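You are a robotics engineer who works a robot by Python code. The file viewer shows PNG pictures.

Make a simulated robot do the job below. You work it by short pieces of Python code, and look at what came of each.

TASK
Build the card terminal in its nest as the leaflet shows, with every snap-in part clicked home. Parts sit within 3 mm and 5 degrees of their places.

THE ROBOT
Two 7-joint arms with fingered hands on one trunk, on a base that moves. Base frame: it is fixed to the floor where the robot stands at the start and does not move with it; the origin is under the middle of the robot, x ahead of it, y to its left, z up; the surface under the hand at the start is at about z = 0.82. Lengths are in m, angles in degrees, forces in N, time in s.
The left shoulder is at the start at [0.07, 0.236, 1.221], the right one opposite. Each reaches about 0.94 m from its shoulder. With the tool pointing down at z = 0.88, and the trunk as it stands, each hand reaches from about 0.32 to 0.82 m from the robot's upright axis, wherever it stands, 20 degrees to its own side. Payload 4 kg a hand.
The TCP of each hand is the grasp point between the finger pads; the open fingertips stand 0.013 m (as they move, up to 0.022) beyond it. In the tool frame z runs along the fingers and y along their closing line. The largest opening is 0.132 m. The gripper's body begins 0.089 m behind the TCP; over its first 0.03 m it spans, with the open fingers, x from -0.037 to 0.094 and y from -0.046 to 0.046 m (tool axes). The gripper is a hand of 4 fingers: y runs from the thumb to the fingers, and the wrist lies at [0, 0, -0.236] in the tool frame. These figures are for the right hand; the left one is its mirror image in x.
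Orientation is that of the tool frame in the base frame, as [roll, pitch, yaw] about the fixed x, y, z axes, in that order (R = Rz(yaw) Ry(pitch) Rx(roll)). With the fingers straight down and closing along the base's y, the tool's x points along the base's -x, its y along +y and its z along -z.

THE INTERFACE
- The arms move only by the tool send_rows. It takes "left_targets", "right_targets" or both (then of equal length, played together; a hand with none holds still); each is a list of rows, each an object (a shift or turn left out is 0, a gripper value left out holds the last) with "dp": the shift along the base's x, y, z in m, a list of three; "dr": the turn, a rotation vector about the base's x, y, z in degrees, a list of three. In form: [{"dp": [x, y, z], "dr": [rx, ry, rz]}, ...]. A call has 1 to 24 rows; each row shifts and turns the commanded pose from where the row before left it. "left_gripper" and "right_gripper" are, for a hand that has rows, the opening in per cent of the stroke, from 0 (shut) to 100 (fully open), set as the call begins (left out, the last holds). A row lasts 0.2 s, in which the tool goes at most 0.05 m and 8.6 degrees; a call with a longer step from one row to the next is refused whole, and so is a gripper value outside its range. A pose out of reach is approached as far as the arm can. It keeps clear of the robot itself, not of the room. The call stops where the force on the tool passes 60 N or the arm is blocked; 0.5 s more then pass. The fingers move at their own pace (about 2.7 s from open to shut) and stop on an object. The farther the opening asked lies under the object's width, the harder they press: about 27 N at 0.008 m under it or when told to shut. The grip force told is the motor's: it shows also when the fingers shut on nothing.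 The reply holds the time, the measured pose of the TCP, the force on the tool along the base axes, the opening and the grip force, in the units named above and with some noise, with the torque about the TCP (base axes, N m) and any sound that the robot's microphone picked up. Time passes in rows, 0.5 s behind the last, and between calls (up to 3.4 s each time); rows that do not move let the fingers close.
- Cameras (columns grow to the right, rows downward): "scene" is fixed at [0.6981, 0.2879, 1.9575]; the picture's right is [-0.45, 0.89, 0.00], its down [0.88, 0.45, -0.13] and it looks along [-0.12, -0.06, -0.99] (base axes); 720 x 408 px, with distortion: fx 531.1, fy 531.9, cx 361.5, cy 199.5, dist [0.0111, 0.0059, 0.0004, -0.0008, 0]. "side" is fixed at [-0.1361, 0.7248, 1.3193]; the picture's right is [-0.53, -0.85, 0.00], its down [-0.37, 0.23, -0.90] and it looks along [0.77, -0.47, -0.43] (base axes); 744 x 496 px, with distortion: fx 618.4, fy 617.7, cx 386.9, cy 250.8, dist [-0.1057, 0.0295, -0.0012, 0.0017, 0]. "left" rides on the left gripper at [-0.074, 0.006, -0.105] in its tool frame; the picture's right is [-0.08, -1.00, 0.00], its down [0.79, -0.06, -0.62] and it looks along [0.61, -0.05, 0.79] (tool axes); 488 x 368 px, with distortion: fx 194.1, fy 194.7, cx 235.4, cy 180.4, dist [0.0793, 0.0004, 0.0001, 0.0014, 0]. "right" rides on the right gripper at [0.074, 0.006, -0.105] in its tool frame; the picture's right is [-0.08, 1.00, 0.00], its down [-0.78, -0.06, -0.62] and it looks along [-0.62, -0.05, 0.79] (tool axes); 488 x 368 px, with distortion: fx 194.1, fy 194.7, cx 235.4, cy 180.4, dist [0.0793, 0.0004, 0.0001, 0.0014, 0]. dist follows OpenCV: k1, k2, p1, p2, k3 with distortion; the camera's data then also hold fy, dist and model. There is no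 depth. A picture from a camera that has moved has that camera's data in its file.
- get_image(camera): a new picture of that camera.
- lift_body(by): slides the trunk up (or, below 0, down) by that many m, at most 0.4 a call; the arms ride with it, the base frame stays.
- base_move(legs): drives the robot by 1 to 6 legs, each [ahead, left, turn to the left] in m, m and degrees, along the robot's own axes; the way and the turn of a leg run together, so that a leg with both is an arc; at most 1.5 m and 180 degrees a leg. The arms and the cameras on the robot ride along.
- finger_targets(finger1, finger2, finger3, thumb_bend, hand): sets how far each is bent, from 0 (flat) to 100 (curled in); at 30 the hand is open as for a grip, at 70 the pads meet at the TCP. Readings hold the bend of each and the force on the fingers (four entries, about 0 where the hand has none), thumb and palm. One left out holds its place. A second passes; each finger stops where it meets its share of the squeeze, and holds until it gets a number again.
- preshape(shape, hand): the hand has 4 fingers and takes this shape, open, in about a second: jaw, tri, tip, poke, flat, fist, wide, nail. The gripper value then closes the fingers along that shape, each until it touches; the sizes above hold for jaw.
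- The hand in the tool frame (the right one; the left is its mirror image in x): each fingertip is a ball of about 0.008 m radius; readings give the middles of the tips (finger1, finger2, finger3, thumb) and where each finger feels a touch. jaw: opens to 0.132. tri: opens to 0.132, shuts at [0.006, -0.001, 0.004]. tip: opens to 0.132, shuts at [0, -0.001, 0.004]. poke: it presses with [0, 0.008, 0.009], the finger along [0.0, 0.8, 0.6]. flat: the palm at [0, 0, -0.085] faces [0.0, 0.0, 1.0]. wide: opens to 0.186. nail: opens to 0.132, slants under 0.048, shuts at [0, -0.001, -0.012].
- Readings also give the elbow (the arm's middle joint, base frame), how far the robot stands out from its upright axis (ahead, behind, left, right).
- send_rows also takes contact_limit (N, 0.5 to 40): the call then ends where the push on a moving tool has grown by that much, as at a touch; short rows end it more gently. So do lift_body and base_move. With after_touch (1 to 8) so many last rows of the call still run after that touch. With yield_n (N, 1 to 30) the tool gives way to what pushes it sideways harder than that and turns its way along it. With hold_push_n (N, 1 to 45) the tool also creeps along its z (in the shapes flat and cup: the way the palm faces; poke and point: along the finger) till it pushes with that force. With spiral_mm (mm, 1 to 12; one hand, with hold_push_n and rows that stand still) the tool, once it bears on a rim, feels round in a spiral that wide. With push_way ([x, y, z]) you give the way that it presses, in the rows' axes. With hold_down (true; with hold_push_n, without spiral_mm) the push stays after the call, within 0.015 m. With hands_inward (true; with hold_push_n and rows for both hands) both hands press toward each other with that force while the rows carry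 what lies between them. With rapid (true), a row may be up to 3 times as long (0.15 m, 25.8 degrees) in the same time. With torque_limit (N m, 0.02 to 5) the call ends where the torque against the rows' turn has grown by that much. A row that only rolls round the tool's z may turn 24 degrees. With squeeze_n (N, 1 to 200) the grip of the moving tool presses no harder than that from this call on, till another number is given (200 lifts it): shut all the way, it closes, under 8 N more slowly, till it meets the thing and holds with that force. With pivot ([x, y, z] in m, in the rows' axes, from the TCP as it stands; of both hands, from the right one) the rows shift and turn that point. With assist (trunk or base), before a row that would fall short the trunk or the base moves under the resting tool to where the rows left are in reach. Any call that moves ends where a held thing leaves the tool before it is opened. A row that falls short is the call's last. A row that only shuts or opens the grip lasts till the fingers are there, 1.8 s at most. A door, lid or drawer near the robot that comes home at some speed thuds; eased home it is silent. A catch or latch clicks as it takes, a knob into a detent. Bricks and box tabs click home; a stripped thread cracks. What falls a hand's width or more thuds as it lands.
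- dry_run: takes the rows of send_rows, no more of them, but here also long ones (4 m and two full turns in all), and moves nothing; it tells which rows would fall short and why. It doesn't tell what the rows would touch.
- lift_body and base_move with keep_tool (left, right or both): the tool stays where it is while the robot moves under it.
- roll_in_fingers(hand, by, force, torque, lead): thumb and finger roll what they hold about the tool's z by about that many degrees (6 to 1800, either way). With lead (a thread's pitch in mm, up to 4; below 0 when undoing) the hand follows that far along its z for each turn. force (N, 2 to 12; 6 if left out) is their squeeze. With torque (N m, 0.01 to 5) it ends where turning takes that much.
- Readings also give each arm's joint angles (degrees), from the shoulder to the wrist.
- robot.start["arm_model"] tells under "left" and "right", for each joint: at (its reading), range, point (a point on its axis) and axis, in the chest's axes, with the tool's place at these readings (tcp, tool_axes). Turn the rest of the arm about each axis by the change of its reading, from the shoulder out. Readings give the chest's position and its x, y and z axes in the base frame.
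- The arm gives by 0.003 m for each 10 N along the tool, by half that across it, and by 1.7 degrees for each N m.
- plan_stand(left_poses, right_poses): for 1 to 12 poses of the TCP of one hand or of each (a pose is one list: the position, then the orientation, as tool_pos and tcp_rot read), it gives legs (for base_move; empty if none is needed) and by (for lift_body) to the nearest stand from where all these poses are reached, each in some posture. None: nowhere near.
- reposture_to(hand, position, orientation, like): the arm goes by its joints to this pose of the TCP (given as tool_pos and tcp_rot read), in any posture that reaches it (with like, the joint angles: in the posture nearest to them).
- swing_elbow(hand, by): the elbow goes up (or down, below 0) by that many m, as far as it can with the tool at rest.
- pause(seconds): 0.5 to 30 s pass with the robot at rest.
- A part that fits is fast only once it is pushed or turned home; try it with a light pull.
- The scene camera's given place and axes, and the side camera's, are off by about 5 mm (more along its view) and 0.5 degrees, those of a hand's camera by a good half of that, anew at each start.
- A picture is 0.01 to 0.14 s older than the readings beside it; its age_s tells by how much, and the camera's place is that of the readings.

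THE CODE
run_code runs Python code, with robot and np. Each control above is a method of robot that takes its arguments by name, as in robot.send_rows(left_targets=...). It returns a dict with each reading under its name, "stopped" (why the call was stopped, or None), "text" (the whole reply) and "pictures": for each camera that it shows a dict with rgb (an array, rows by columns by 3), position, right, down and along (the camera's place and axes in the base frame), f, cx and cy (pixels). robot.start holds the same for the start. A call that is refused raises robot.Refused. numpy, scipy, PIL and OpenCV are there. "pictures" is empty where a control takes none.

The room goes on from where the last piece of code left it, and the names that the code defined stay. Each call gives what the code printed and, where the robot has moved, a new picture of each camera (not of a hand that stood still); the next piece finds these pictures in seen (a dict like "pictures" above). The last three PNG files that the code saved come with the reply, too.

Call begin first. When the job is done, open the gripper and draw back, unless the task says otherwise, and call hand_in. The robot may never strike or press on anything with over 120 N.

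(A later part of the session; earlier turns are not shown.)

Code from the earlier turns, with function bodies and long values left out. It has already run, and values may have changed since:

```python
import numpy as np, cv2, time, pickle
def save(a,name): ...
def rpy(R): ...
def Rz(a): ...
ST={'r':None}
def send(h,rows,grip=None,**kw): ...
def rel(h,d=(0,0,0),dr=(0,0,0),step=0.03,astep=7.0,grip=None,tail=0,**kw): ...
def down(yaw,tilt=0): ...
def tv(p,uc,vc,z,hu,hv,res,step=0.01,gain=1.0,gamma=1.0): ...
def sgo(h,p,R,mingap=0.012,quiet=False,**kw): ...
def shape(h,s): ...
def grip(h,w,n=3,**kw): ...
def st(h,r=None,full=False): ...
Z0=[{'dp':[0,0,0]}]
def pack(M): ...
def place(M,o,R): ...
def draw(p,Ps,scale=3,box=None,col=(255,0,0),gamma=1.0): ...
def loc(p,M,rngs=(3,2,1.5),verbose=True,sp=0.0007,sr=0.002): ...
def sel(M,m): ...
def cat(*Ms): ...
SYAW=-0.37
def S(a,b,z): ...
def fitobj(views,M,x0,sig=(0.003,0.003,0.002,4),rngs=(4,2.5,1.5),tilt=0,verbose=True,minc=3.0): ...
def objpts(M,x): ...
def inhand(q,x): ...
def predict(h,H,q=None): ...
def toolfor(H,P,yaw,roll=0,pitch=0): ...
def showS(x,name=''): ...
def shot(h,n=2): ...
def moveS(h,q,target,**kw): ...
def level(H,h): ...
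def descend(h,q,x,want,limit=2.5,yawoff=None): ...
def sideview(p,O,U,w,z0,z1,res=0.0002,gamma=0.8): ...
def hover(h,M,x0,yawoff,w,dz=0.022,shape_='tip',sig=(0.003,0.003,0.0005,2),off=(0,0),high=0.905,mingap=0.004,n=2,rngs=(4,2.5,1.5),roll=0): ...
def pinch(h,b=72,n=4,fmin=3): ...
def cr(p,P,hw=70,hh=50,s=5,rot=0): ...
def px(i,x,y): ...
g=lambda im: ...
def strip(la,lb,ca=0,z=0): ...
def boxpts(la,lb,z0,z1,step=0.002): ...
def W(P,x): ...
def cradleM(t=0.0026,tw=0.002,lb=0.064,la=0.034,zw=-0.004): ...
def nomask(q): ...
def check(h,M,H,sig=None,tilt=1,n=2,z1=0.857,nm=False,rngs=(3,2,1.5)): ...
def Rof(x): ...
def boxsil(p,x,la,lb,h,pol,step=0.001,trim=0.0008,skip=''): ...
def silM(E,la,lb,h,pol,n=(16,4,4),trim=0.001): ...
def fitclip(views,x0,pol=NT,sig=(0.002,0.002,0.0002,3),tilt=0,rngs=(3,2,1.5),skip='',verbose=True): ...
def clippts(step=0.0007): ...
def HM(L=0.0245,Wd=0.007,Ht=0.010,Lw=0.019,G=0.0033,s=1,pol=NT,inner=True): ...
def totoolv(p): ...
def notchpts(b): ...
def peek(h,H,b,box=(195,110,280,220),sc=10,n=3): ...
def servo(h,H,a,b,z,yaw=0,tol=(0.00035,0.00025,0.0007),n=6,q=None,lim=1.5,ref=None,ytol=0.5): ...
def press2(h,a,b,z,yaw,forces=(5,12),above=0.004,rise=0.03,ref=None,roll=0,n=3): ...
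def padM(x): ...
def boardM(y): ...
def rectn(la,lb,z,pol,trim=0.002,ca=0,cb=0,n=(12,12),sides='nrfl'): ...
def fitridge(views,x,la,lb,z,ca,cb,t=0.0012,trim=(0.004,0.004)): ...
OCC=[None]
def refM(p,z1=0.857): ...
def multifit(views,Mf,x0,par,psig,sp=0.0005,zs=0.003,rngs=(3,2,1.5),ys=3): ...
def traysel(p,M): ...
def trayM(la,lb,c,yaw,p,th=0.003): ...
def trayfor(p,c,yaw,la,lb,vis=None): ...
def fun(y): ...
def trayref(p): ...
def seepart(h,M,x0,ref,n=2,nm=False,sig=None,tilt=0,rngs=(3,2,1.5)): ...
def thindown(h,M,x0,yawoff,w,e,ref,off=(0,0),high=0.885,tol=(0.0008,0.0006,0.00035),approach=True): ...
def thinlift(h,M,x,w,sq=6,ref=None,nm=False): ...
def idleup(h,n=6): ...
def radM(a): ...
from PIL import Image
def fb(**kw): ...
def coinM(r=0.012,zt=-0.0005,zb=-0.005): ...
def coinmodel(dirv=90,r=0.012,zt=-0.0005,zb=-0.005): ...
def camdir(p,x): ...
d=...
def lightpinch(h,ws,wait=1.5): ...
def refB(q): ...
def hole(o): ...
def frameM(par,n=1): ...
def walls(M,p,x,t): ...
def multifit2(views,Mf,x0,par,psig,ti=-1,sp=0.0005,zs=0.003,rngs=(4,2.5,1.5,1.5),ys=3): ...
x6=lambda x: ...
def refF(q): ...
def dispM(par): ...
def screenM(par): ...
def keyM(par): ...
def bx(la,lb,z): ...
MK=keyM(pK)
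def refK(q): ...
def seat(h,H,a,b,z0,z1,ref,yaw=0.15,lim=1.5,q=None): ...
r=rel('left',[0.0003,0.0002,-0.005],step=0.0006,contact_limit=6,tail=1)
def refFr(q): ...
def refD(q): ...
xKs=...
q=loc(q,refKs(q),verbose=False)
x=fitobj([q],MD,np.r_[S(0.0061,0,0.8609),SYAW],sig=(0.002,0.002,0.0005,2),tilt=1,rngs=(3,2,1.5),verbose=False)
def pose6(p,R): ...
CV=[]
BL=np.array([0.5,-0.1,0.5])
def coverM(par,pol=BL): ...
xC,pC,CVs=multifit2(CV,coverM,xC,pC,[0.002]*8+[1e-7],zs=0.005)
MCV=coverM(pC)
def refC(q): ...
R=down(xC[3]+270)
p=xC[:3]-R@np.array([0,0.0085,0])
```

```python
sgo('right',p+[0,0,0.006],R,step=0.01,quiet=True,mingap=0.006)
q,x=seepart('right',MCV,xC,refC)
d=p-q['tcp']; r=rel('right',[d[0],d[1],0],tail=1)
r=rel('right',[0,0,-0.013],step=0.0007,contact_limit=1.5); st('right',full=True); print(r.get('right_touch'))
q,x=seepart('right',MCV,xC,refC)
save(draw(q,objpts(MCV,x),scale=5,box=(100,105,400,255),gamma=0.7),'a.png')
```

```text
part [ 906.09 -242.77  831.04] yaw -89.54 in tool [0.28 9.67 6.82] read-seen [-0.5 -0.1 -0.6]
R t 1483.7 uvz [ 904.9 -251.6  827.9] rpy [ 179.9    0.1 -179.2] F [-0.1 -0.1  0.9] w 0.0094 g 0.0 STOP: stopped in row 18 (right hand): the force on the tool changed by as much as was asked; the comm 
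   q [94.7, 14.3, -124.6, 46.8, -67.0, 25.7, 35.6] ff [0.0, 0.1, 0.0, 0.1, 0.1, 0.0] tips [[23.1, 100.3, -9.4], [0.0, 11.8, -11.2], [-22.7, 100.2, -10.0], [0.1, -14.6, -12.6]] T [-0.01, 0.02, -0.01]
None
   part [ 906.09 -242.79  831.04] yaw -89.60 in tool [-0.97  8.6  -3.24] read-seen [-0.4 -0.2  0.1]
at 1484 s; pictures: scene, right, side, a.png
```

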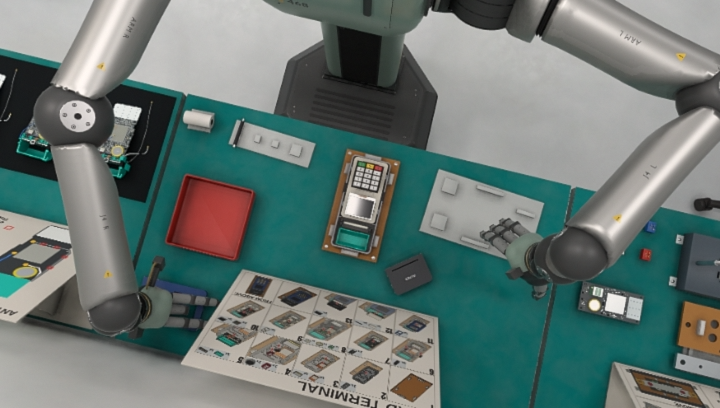

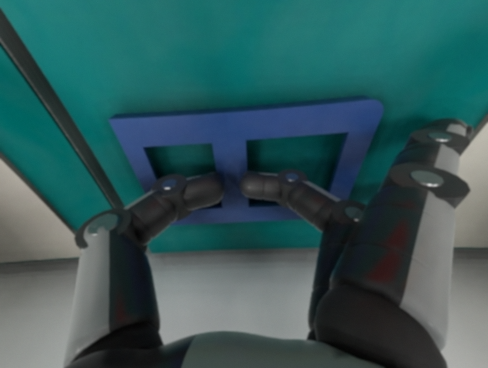

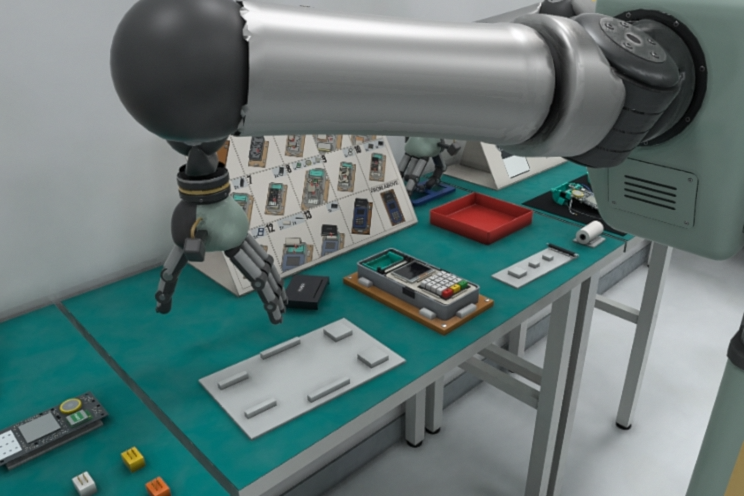

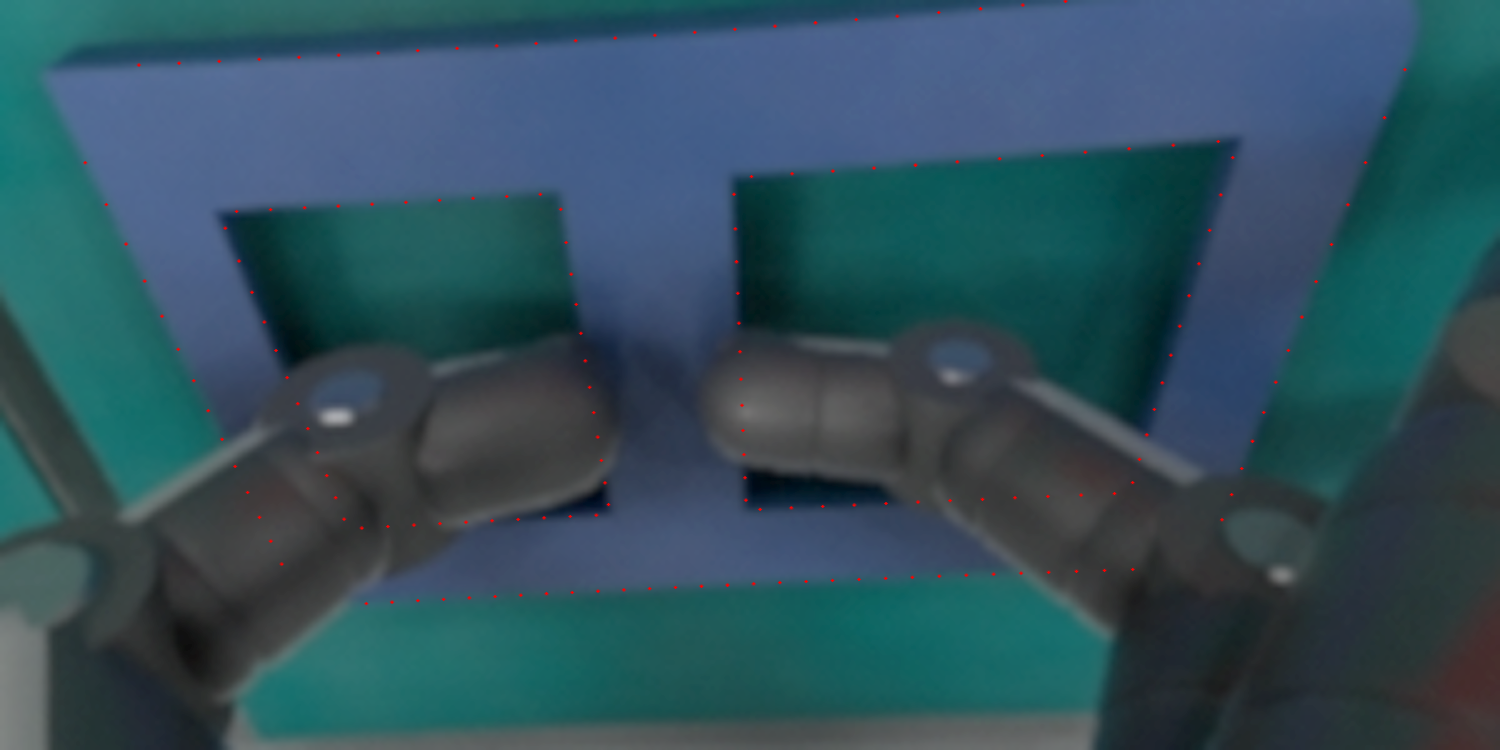

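```python
rel('right',[0,0,0.002]); grip('right',0.023,n=3)
q,x=thindown('right',MCV,xC,270,0.023,0.0026,refC,off=(0,0.0080),approach=False,tol=(0.0008,0.0008,0.0003))
st('right',full=True)
grip('right',0.0118,n=4); st('right',full=True); print(ST['r'].get('right_touch'),ST['r']['right_bend'])
q0,x=seepart('right',MCV,x,refC); H=inhand(q0,x)
save(draw(q0,objpts(MCV,x),scale=5,box=(100,95,400,245),gamma=0.7),'a.png')
```

```text
part [ 906.09 -242.78  831.04] yaw -89.57 in tool [-1.57  8.85 -1.18] read-seen [-0.3  1.  -0.3]
   part [ 906.08 -242.79  831.04] yaw -89.56 in tool [ 0.36  7.09 -5.12] read-seen [-1.  -1.3 -0.4]
   part [ 906.1  -242.78  831.03] yaw -89.62 in tool [ 0.29  7.45 -6.68] read-seen [ 0.2  1.4 -0.6]
   part [ 906.08 -242.8   831.06] yaw -89.59 in tool [-0.74  8.3  -5.35] read-seen [-1.  -0.9  1. ]
   part [ 906.09 -242.81  831.04] yaw -89.60 in tool [-0.    6.32 -6.22] read-seen [ 0.3 -1.  -0.4]
   part [ 906.1  -242.78  831.03] yaw -89.59 in tool [ 0.41  7.99 -5.54] read-seen [ 0.7 -0.1 -1. ]
R t 1490.1 uvz [ 907.3 -250.9  824.5] rpy [ 179.9    0.1 -179.2] F [-0.   0.3  0.8] w 0.0217 g 0.0  
   q [94.3, 13.8, -124.8, 45.8, -66.9, 25.9, 35.3] ff [0.0, 0.1, 0.0, 0.1, 0.1, 0.0] tips [[23.1, 100.3, -9.4], [0.1, 19.9, -11.2], [-22.7, 100.2, -10.0], [-0.1, -20.7, -13.2]] T [0.03, 0.01, 0.0]
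R t 1492.2 uvz [ 905.9 -250.1  825.6] rpy [ 179.7    0.1 -179.2] F [-0.1  0.4  1.7] w 0.0122 g 2.7  
   q [94.3, 14.0, -124.6, 45.9, -66.9, 26.0, 35.2] ff [0.1, 3.3, 0.3, 0.0, 2.1, 0.0] tips [[22.7, 86.7, -0.8], [0.3, 13.9, -10.8], [-23.0, 87.0, -0.7], [-0.1, -17.0, -11.3]] T [0.06, 0.0, 0.0]
[None, [-0.0001, 0.0088, -0.0035], [-0.0232, 0.087, 0.0076], [0.0001, -0.0116, -0.0036]] [17.0, 72.0, 18.0, 55.0]
   part [ 906.12 -242.8   831.03] yaw -89.38 in tool [ 0.43  7.23 -4.73] read-seen [-0.8 -0.1 -0.7]
at 1492 s; pictures: scene, side, a.png
```

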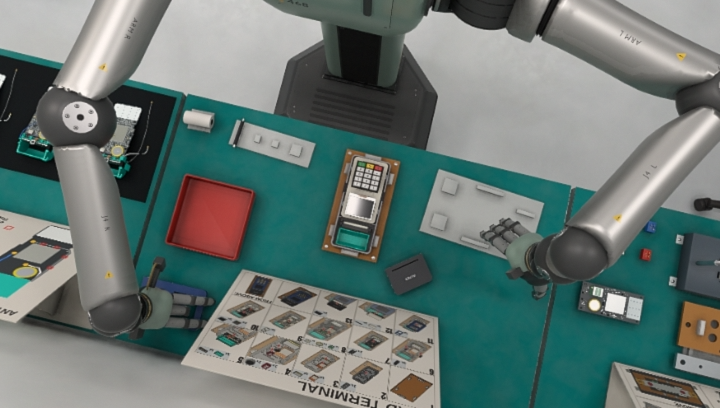

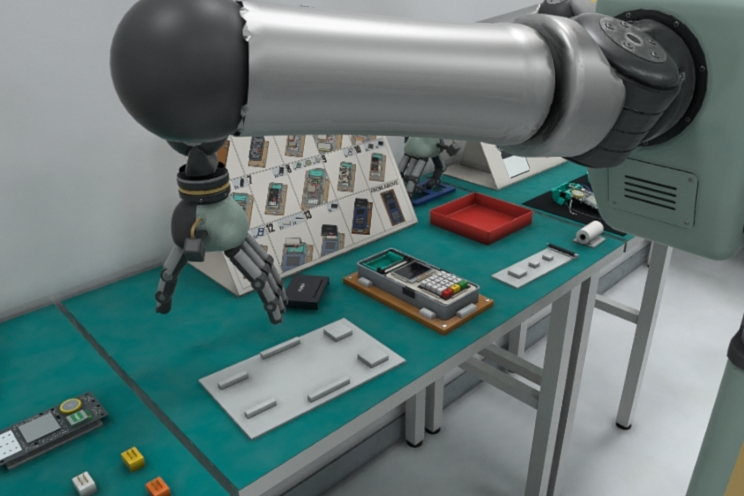

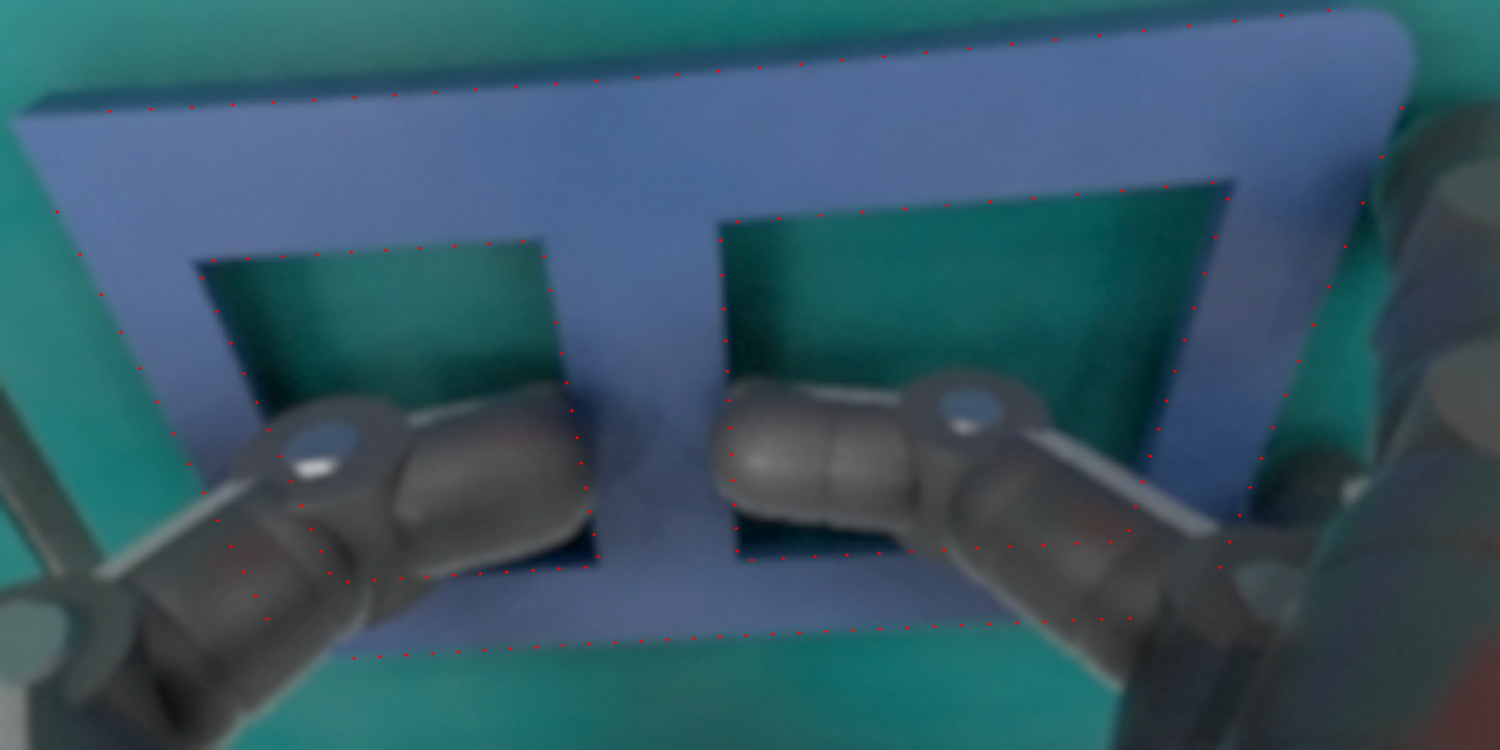

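```python
grip('right',0.008,n=4,squeeze_n=6); st('right',full=True); print(ST['r'].get('right_touch'),ST['r']['right_bend'])
lightpinch('right',(),wait=1.0)
q0,x=seepart('right',MCV,x,refC); H=inhand(q0,x)
rel('right',[0,0,0.005],step=0.001); st('right',full=True); print(ST['r'].get('right_touch'))
q=shot('right',2); x=fitobj([q],MCV,predict('right',H,q),sig=(0.002,0.002,0.001,2),tilt=2); print(inhand(q,x)[0]*1000,H[0]*1000)
save(draw(q,objpts(MCV,predict('right',H,q)),scale=5,box=(100,95,400,245),gamma=0.7),'a.png')
```

```text
R t 1493.2 uvz [ 905.8 -249.8  825.9] rpy [ 179.6    0.1 -179.1] F [-0.7  2.5  1.4] w 0.0121 g 5.4  
   q [94.3, 14.0, -124.6, 45.9, -66.9, 26.1, 35.2] ff [1.7, 4.9, 1.8, 0.1, 5.8, 0.1] tips [[22.4, 85.7, 0.0], [-0.6, 13.4, -10.7], [-23.4, 84.2, 0.1], [-0.1, -17.0, -11.3]] T [0.22, 0.04, -0.02]
[[0.0224, 0.0828, 0.0046], [-0.0003, 0.0084, -0.0034], [-0.0234, 0.082, 0.0036], [-0.0001, -0.011, -0.0021]] [20.0, 72.0, 20.0, 55.0]
[20.0, 72.0, 20.0, 55.0] [1.7, 4.9, 2.0, 0.1, 5.8, 0.1]
R t 1497.8 uvz [ 906.  -250.4  825.9] rpy [ 179.9    0.2 -179.2] F [-0.1 -0.3  2.5] w 0.1063 g 6.3  
   q [94.3, 13.8, -124.8, 45.8, -67.0, 25.9, 35.2] ff [0.0, 5.4, 0.1, 0.0, 6.3, 0.0] tips [[23.0, 101.9, -11.9], [-0.6, 13.4, -10.7], [-23.1, 102.9, -12.9], [-0.1, -17.0, -11.3]] T [0.0, 0.01, 0.0]
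[2.0, 72.0, 1.0, 55.0] [None, [-0.0001, 0.0083, -0.004], None, [0.0002, -0.011, -0.0026]]
   part [ 906.11 -242.79  831.03] yaw -89.43 in tool [ 0.44  7.12 -4.87] read-seen [-0.6 -0.5 -0.2]
R t 1499.2 uvz [ 906.5 -251.7  831.6] rpy [ 179.9    0.2 -179.2] F [-0.4  0.4 -0.2] w 0.1063 g 4.8  
   q [94.8, 13.9, -124.7, 45.9, -67.4, 26.1, 35.1] ff [0.0, 5.1, 0.1, 0.1, 5.2, 0.0] tips [[23.0, 101.9, -11.9], [-0.6, 13.4, -10.7], [-23.1, 102.9, -12.9], [-0.1, -17.0, -11.3]] T [0.03, 0.03, -0.06]
[None, [-0.0002, 0.0084, -0.0039], None, [-0.0004, -0.0112, -0.0028]]
  fit n 117 inl 0.97 med 0.19
  obj mm [ 906.34 -244.14  835.98] yaw,roll,pitch [-89.26   0.05  -0.16] sd [0.09 0.13 0.14] [0.13 0.22 0.23]
[ 0.4217  7.0793 -4.7521] [ 0.4359  7.1174 -4.8736]
at 1499 s; pictures: scene, right, side, a.png
```

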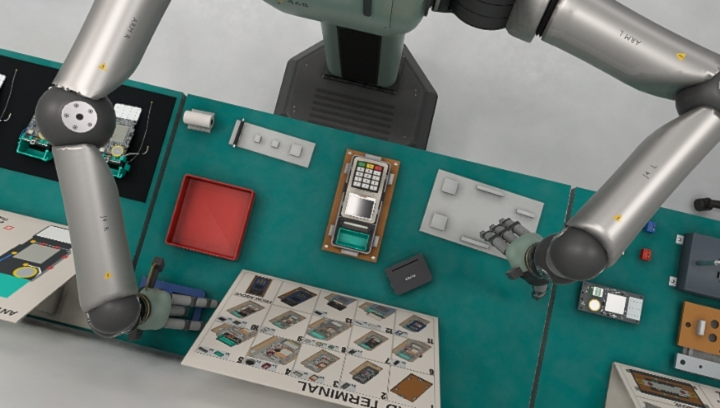

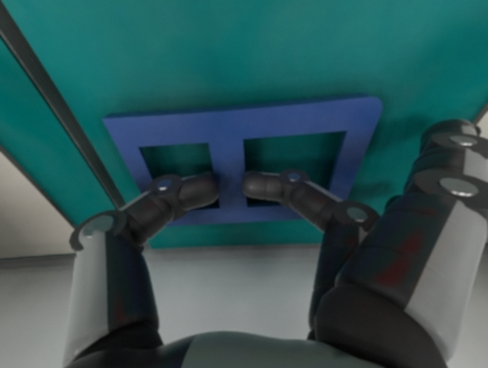

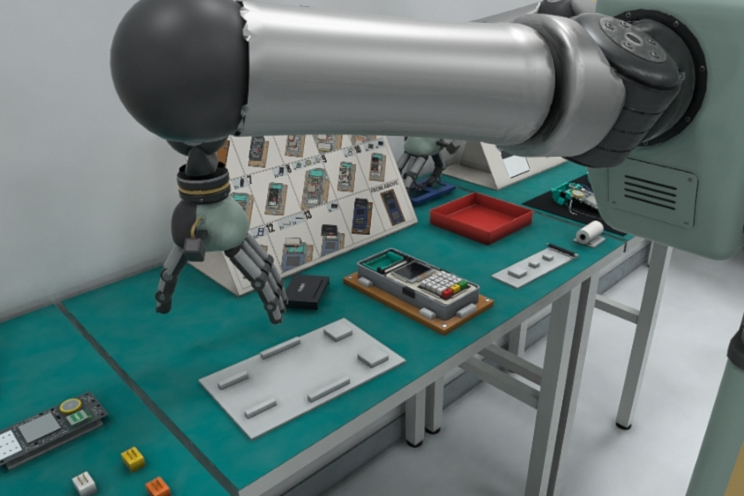

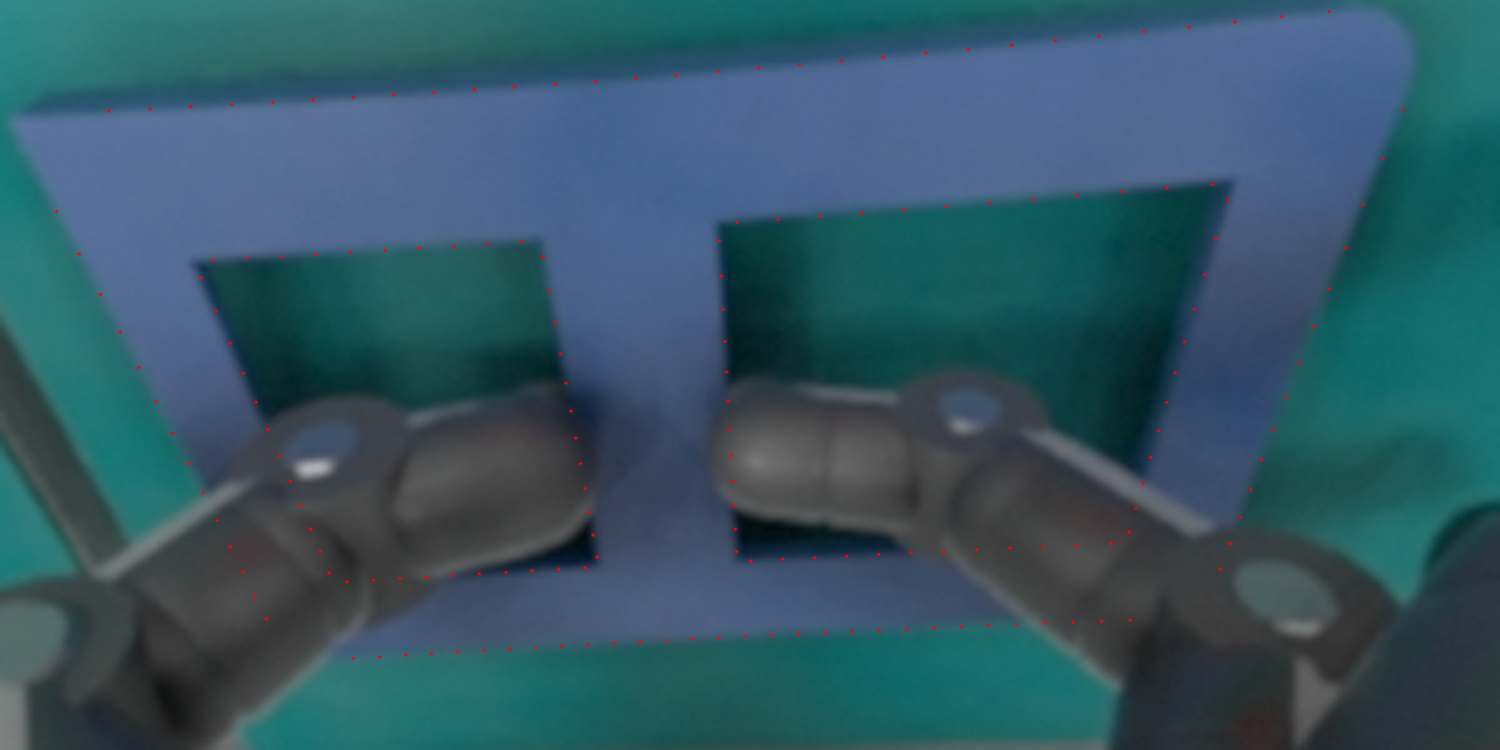

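```python
rel('right',[0,-0.004,0.012],step=0.003); rel('right',[0,0,0.035],step=0.006); st('right')
sgo('right',[0.715,-0.245,0.882],down(181),step=0.012,quiet=True,mingap=0.006); st('right',full=True)
sgo('right',[0.66,-0.08,0.886],down(235),step=0.012,astep=3.5,quiet=True); st('right')
p,R=toolfor(H,S(-0.0298,0.0001,0.893),SYAW+0.1,0,0); print(rpy(R))
sgo('right',p,R,step=0.012,astep=3,quiet=True); st('right',full=True)
sgo('right',p-[0,0,0.016],R,step=0.004,quiet=True); st('right')
OCC[0]=('right',H,0.137,0.085,-0.011,0.0)
q=shot('right',3); q=loc(q,refM(q)); x=predict('right',H,q); showS(x,'pred')
save(draw(q,np.vstack([objpts(MCV,x),refM(q)[0]]),scale=4,box=(20,40,400,260),gamma=0.7),'a.png')
```

```text
R t 1502.3 uvz [ 907.8 -255.7  877.1] rpy [ 179.9    0.2 -179.2] F [-0.8 -0.1  0.2] w 0.1063 g 4.9  
R t 1506.2 uvz [ 712.9 -244.3  883.6] rpy [-179.9   -0.2 -179.2] F [-0.5  0.2 -0.3] w 0.1064 g 5.3  
   q [108.0, 41.4, -117.3, 109.6, -71.4, 7.7, 65.4] ff [0.0, 5.1, 0.0, 0.0, 5.0, 0.1] tips [[23.0, 101.9, -11.9], [-0.6, 13.4, -10.7], [-23.1, 102.9, -12.9], [-0.1, -17.0, -11.3]] T [0.02, -0.01, -0.02]
R t 1510.3 uvz [660.6 -80.7 883. ] rpy [-179.9   -0.2 -125. ] F [-0.9 -0.2  0.4] w 0.1064 g 4.8  
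[179.8644   0.1065 -90.2277]
R t 1513.9 uvz [590.6  95.9 888.7] rpy [179.8  -0.1 -90.4] F [0.4 0.2 0. ] w 0.1064 g 5.0  
   q [108.1, -9.1, -108.2, 101.7, -65.7, 13.2, 21.2] ff [0.0, 5.1, 0.1, 0.1, 4.9, 0.0] tips [[23.0, 101.9, -11.9], [-0.6, 13.4, -10.7], [-23.1, 102.9, -12.9], [-0.1, -17.0, -11.3]] T [0.04, 0.0, 0.04]
R t 1515.2 uvz [591.9  94.6 872.4] rpy [179.7   0.5 -89.9] F [0.  0.2 0.1] w 0.1064 g 5.2  
  fit n 117 inl 0.87 med 0.27
  loc mm [0.08 0.5  0.1 ] deg [ 0.02 -0.02  0.03] sd [0.24 0.2  0.15]
pred in shell frame mm [-28.73  -0.48 876.82] yaw 0.30 roll 0.4 pitch 0.2
at 1515 s; pictures: scene, right, side, a.png
```

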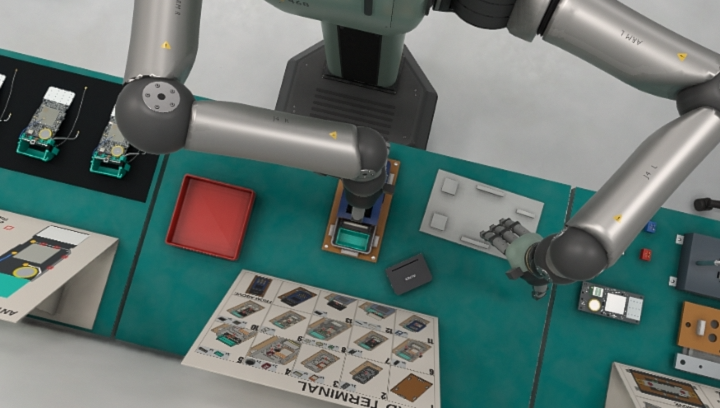

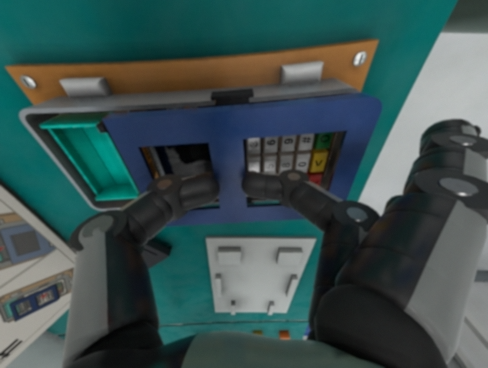

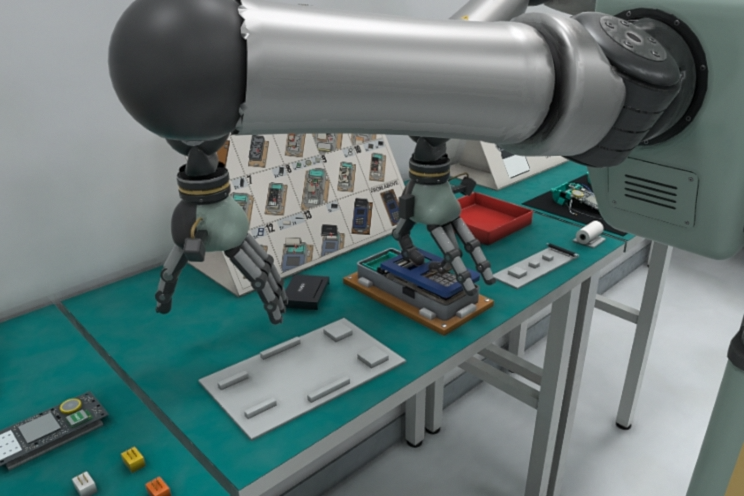

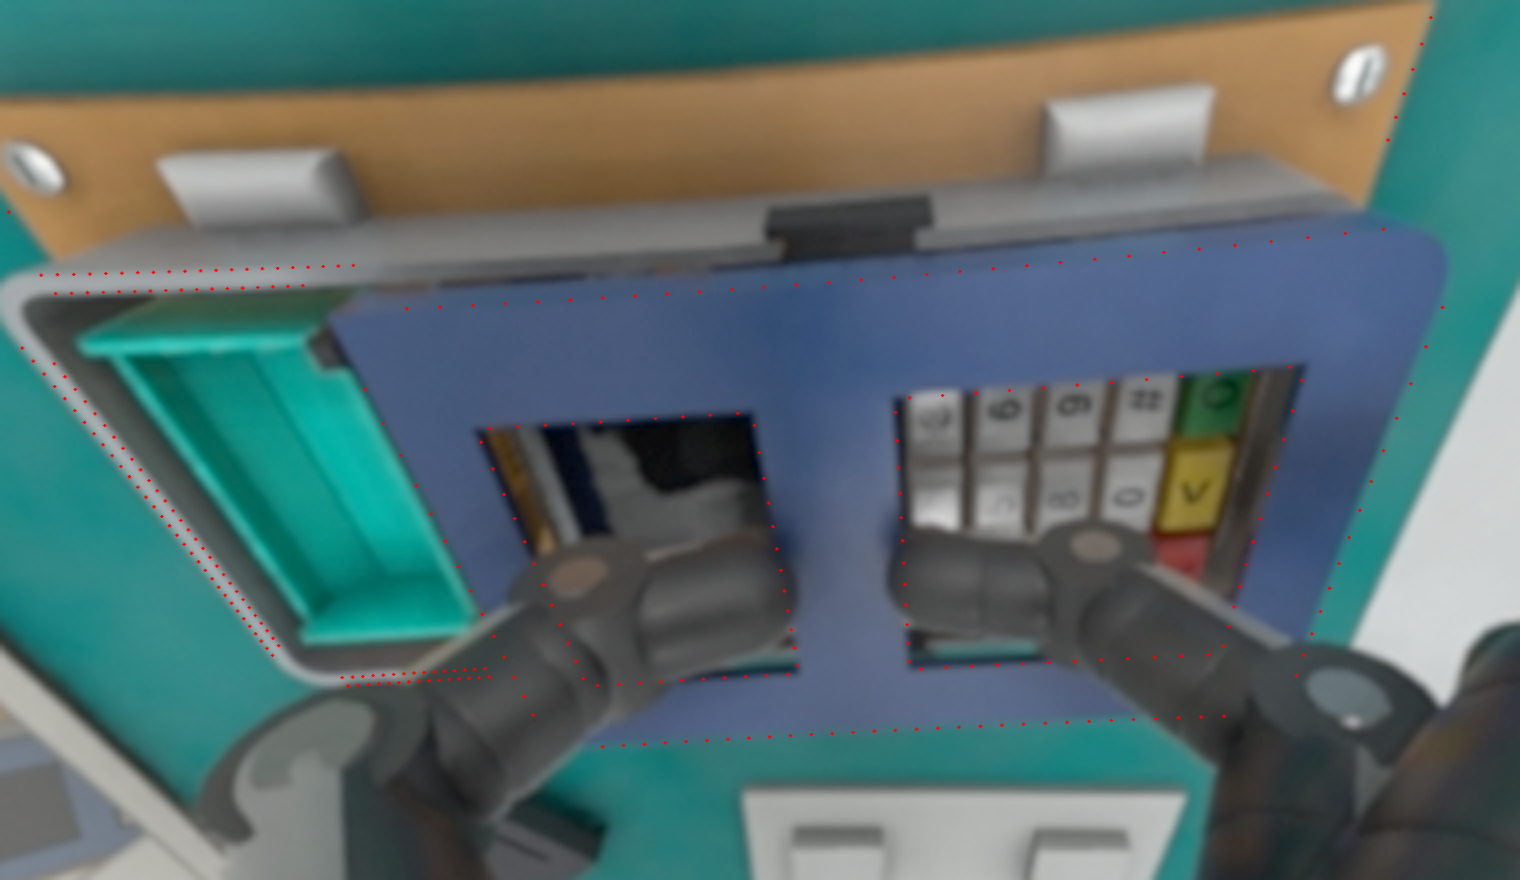

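```python
def thru(q,P,x,dz):
    Rr=Rof(x); C=(q['position']-x[:3])@Rr; Pl=(P-x[:3])@Rr; t=(dz-C[2])/(Pl[:,2]-C[2]); return C+(Pl-C)*t[:,None]
def refCov(q):
    x=predict('right',H,q); K=place(MK,xKs[:3],Rz(xKs[3])); ok=np.ones(len(K[0]),bool)
    for dz in (0,-0.0025):
        I=thru(q,K[0],x,dz); ok&=(np.abs(I[:,0]-pC[2])<pC[3]/2-0.002)&(np.abs(I[:,1])<pC[4]/2-0.002)
    o=OCC[0]; OCC[0]=None; R0=refM(q); OCC[0]=o; ok2=np.ones(len(R0[0]),bool)
    for dz in (0,-0.004,-0.0075):
        I=thru(q,R0[0],x,dz); ok2&=(np.abs(I[:,0])>pC[0]/2+0.0018)|(np.abs(I[:,1])>pC[1]/2+0.0018)
    return cat(sel(R0,ok2),sel(K,ok))
H=(np.array([0.00042,0.0071,-0.0048]),H[1])
q,x=servo('right',H,-0.0298,0.0001,0.8715,yaw=0.1,ref=refCov,lim=1.3,tol=(0.0004,0.0004,0.0008))
st('right',full=True)
save(draw(q,np.vstack([objpts(MCV,x),refCov(q)[0]]),scale=4,box=(10,30,400,260),gamma=0.7),'a.png')
```

```text
err mm [ 0.8  -0.38  5.92] dyaw -0.06 read-seen [-0.3 -0.9 -0.2]
  err mm [ 0.65  0.53 -0.55] dyaw -0.08 read-seen [-0.  -1.1 -0.2]
  err mm [-0.2   0.17  0.58] dyaw -0.07 read-seen [-0.1 -0.3 -0.2]
R t 1516.6 uvz [591.2  95.7 867. ] rpy [179.7   0.5 -89.9] F [ 0.   0.6 -0.6] w 0.1064 g 4.6  
   q [105.7, -9.3, -110.1, 101.3, -64.2, 10.8, 20.2] ff [0.0, 5.1, 0.0, 0.0, 5.0, 0.0] tips [[23.0, 101.9, -11.9], [-0.6, 13.4, -10.7], [-23.1, 102.9, -12.9], [-0.1, -17.0, -11.3]] T [0.03, -0.03, -0.01]
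at 1517 s; pictures: scene, right, side, a.png
```

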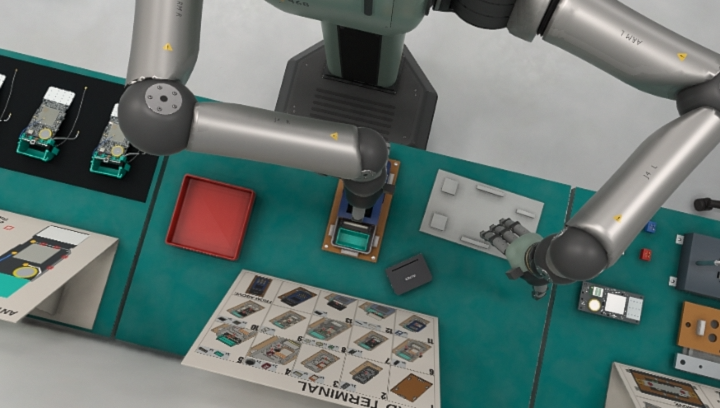

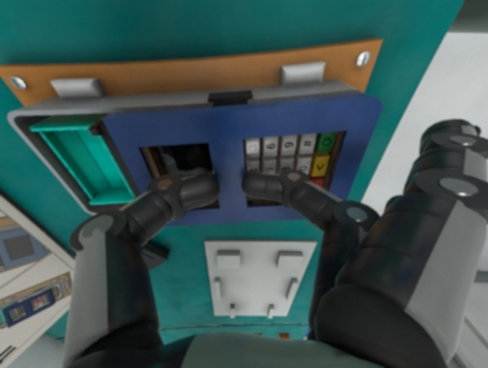

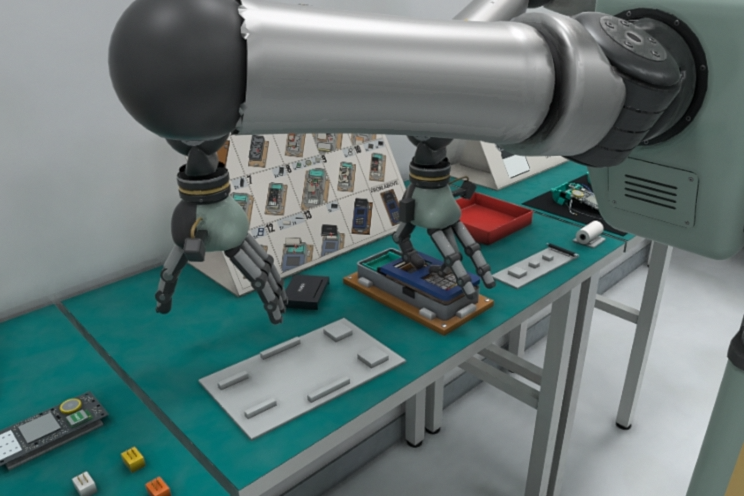

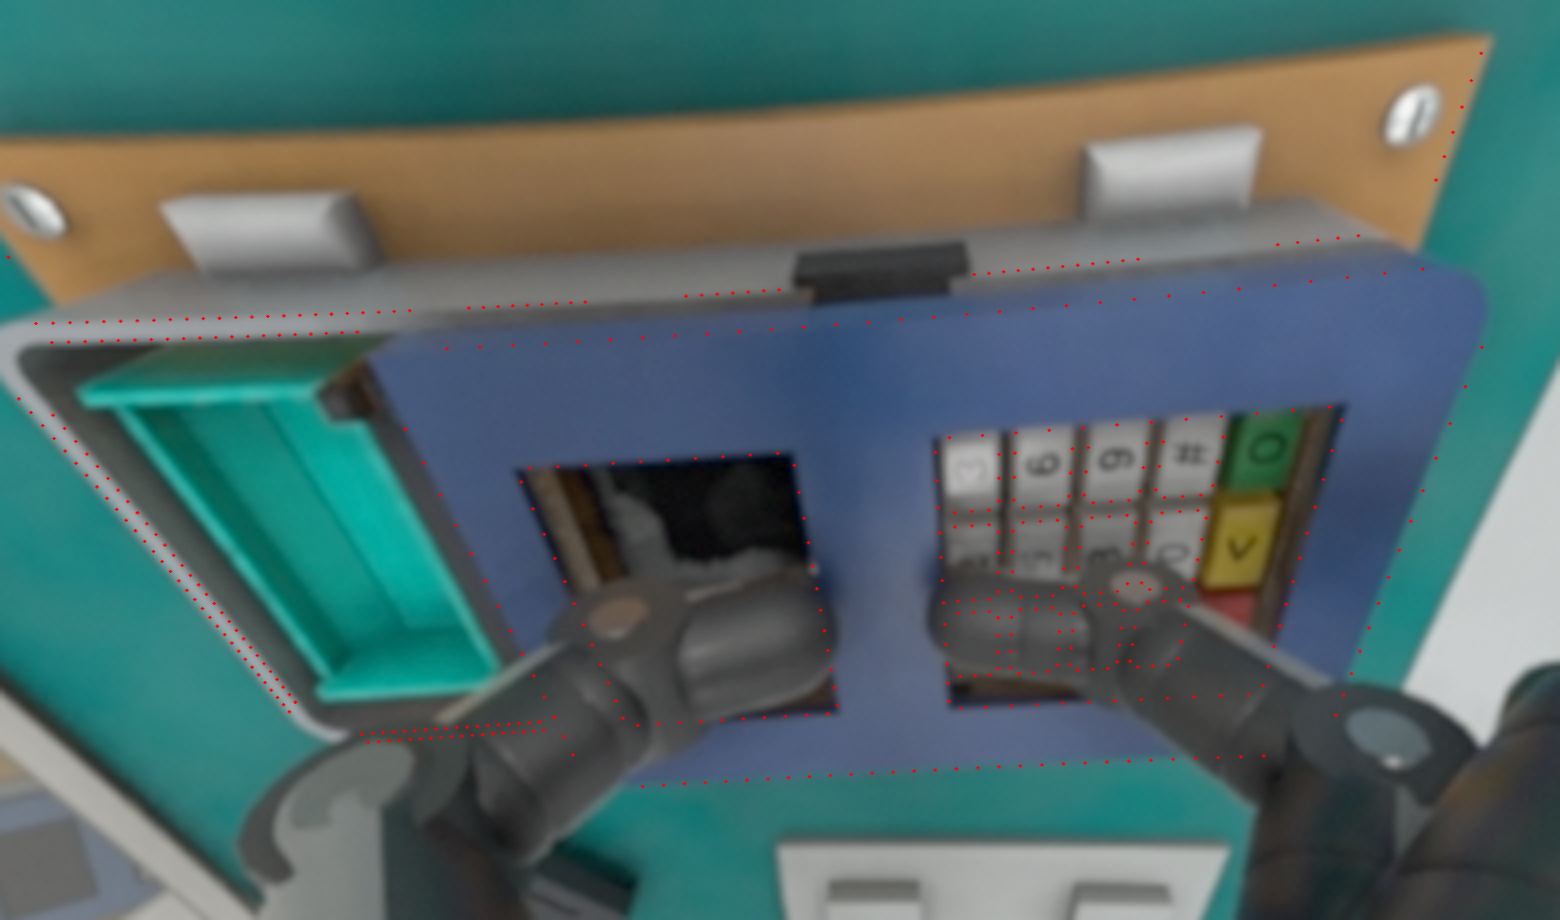

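```python
r=rel('right',S(-0.0298,0.0001,0.8630)-x[:3],step=0.0006,contact_limit=1.5,tail=1); st('right',full=True); print(r.get('right_touch'))
q=shot('right',3); q=loc(q,refCov(q)); x=predict('right',H,q); showS(x,'pred')
save(draw(q,np.vstack([objpts(MCV,x)]),scale=4,box=(10,30,400,260),gamma=0.7),'a.png')
s=robot.get_image(camera='side')['pictures']['side']['rgb']
Image.fromarray(s[225:335,335:505]).resize((1360,880),Image.LANCZOS).save('b.png')
```

```text
R t 1519.1 uvz [592.1  94.1 862.8] rpy [179.7   0.5 -89.9] F [0.2 0.4 0.2] w 0.1064 g 5.5 STOP: stopped in row 10 (right hand): the force on the tool changed by as much as was asked; the comm 
   q [105.2, -9.3, -110.6, 101.2, -64.0, 10.3, 20.1] ff [0.0, 5.5, 0.0, 0.0, 5.2, 0.0] tips [[23.0, 101.9, -11.9], [-0.6, 13.4, -10.7], [-23.1, 102.9, -12.9], [-0.1, -17.0, -11.3]] T [0.0, 0.0, 0.02]
[None, [-0.0007, 0.0083, -0.0037], None, [-0.0001, -0.0107, -0.0025]]
  fit n 179 inl 0.90 med 0.26
  loc mm [-0.3   1.41  0.45] deg [-0.01  0.08 -0.08] sd [0.08 0.11 0.17]
pred in shell frame mm [-29.76  -0.6  867.63] yaw 0.20 roll 0.4 pitch 0.3
at 1519 s; pictures: scene, right, side, a.png, b.png
```

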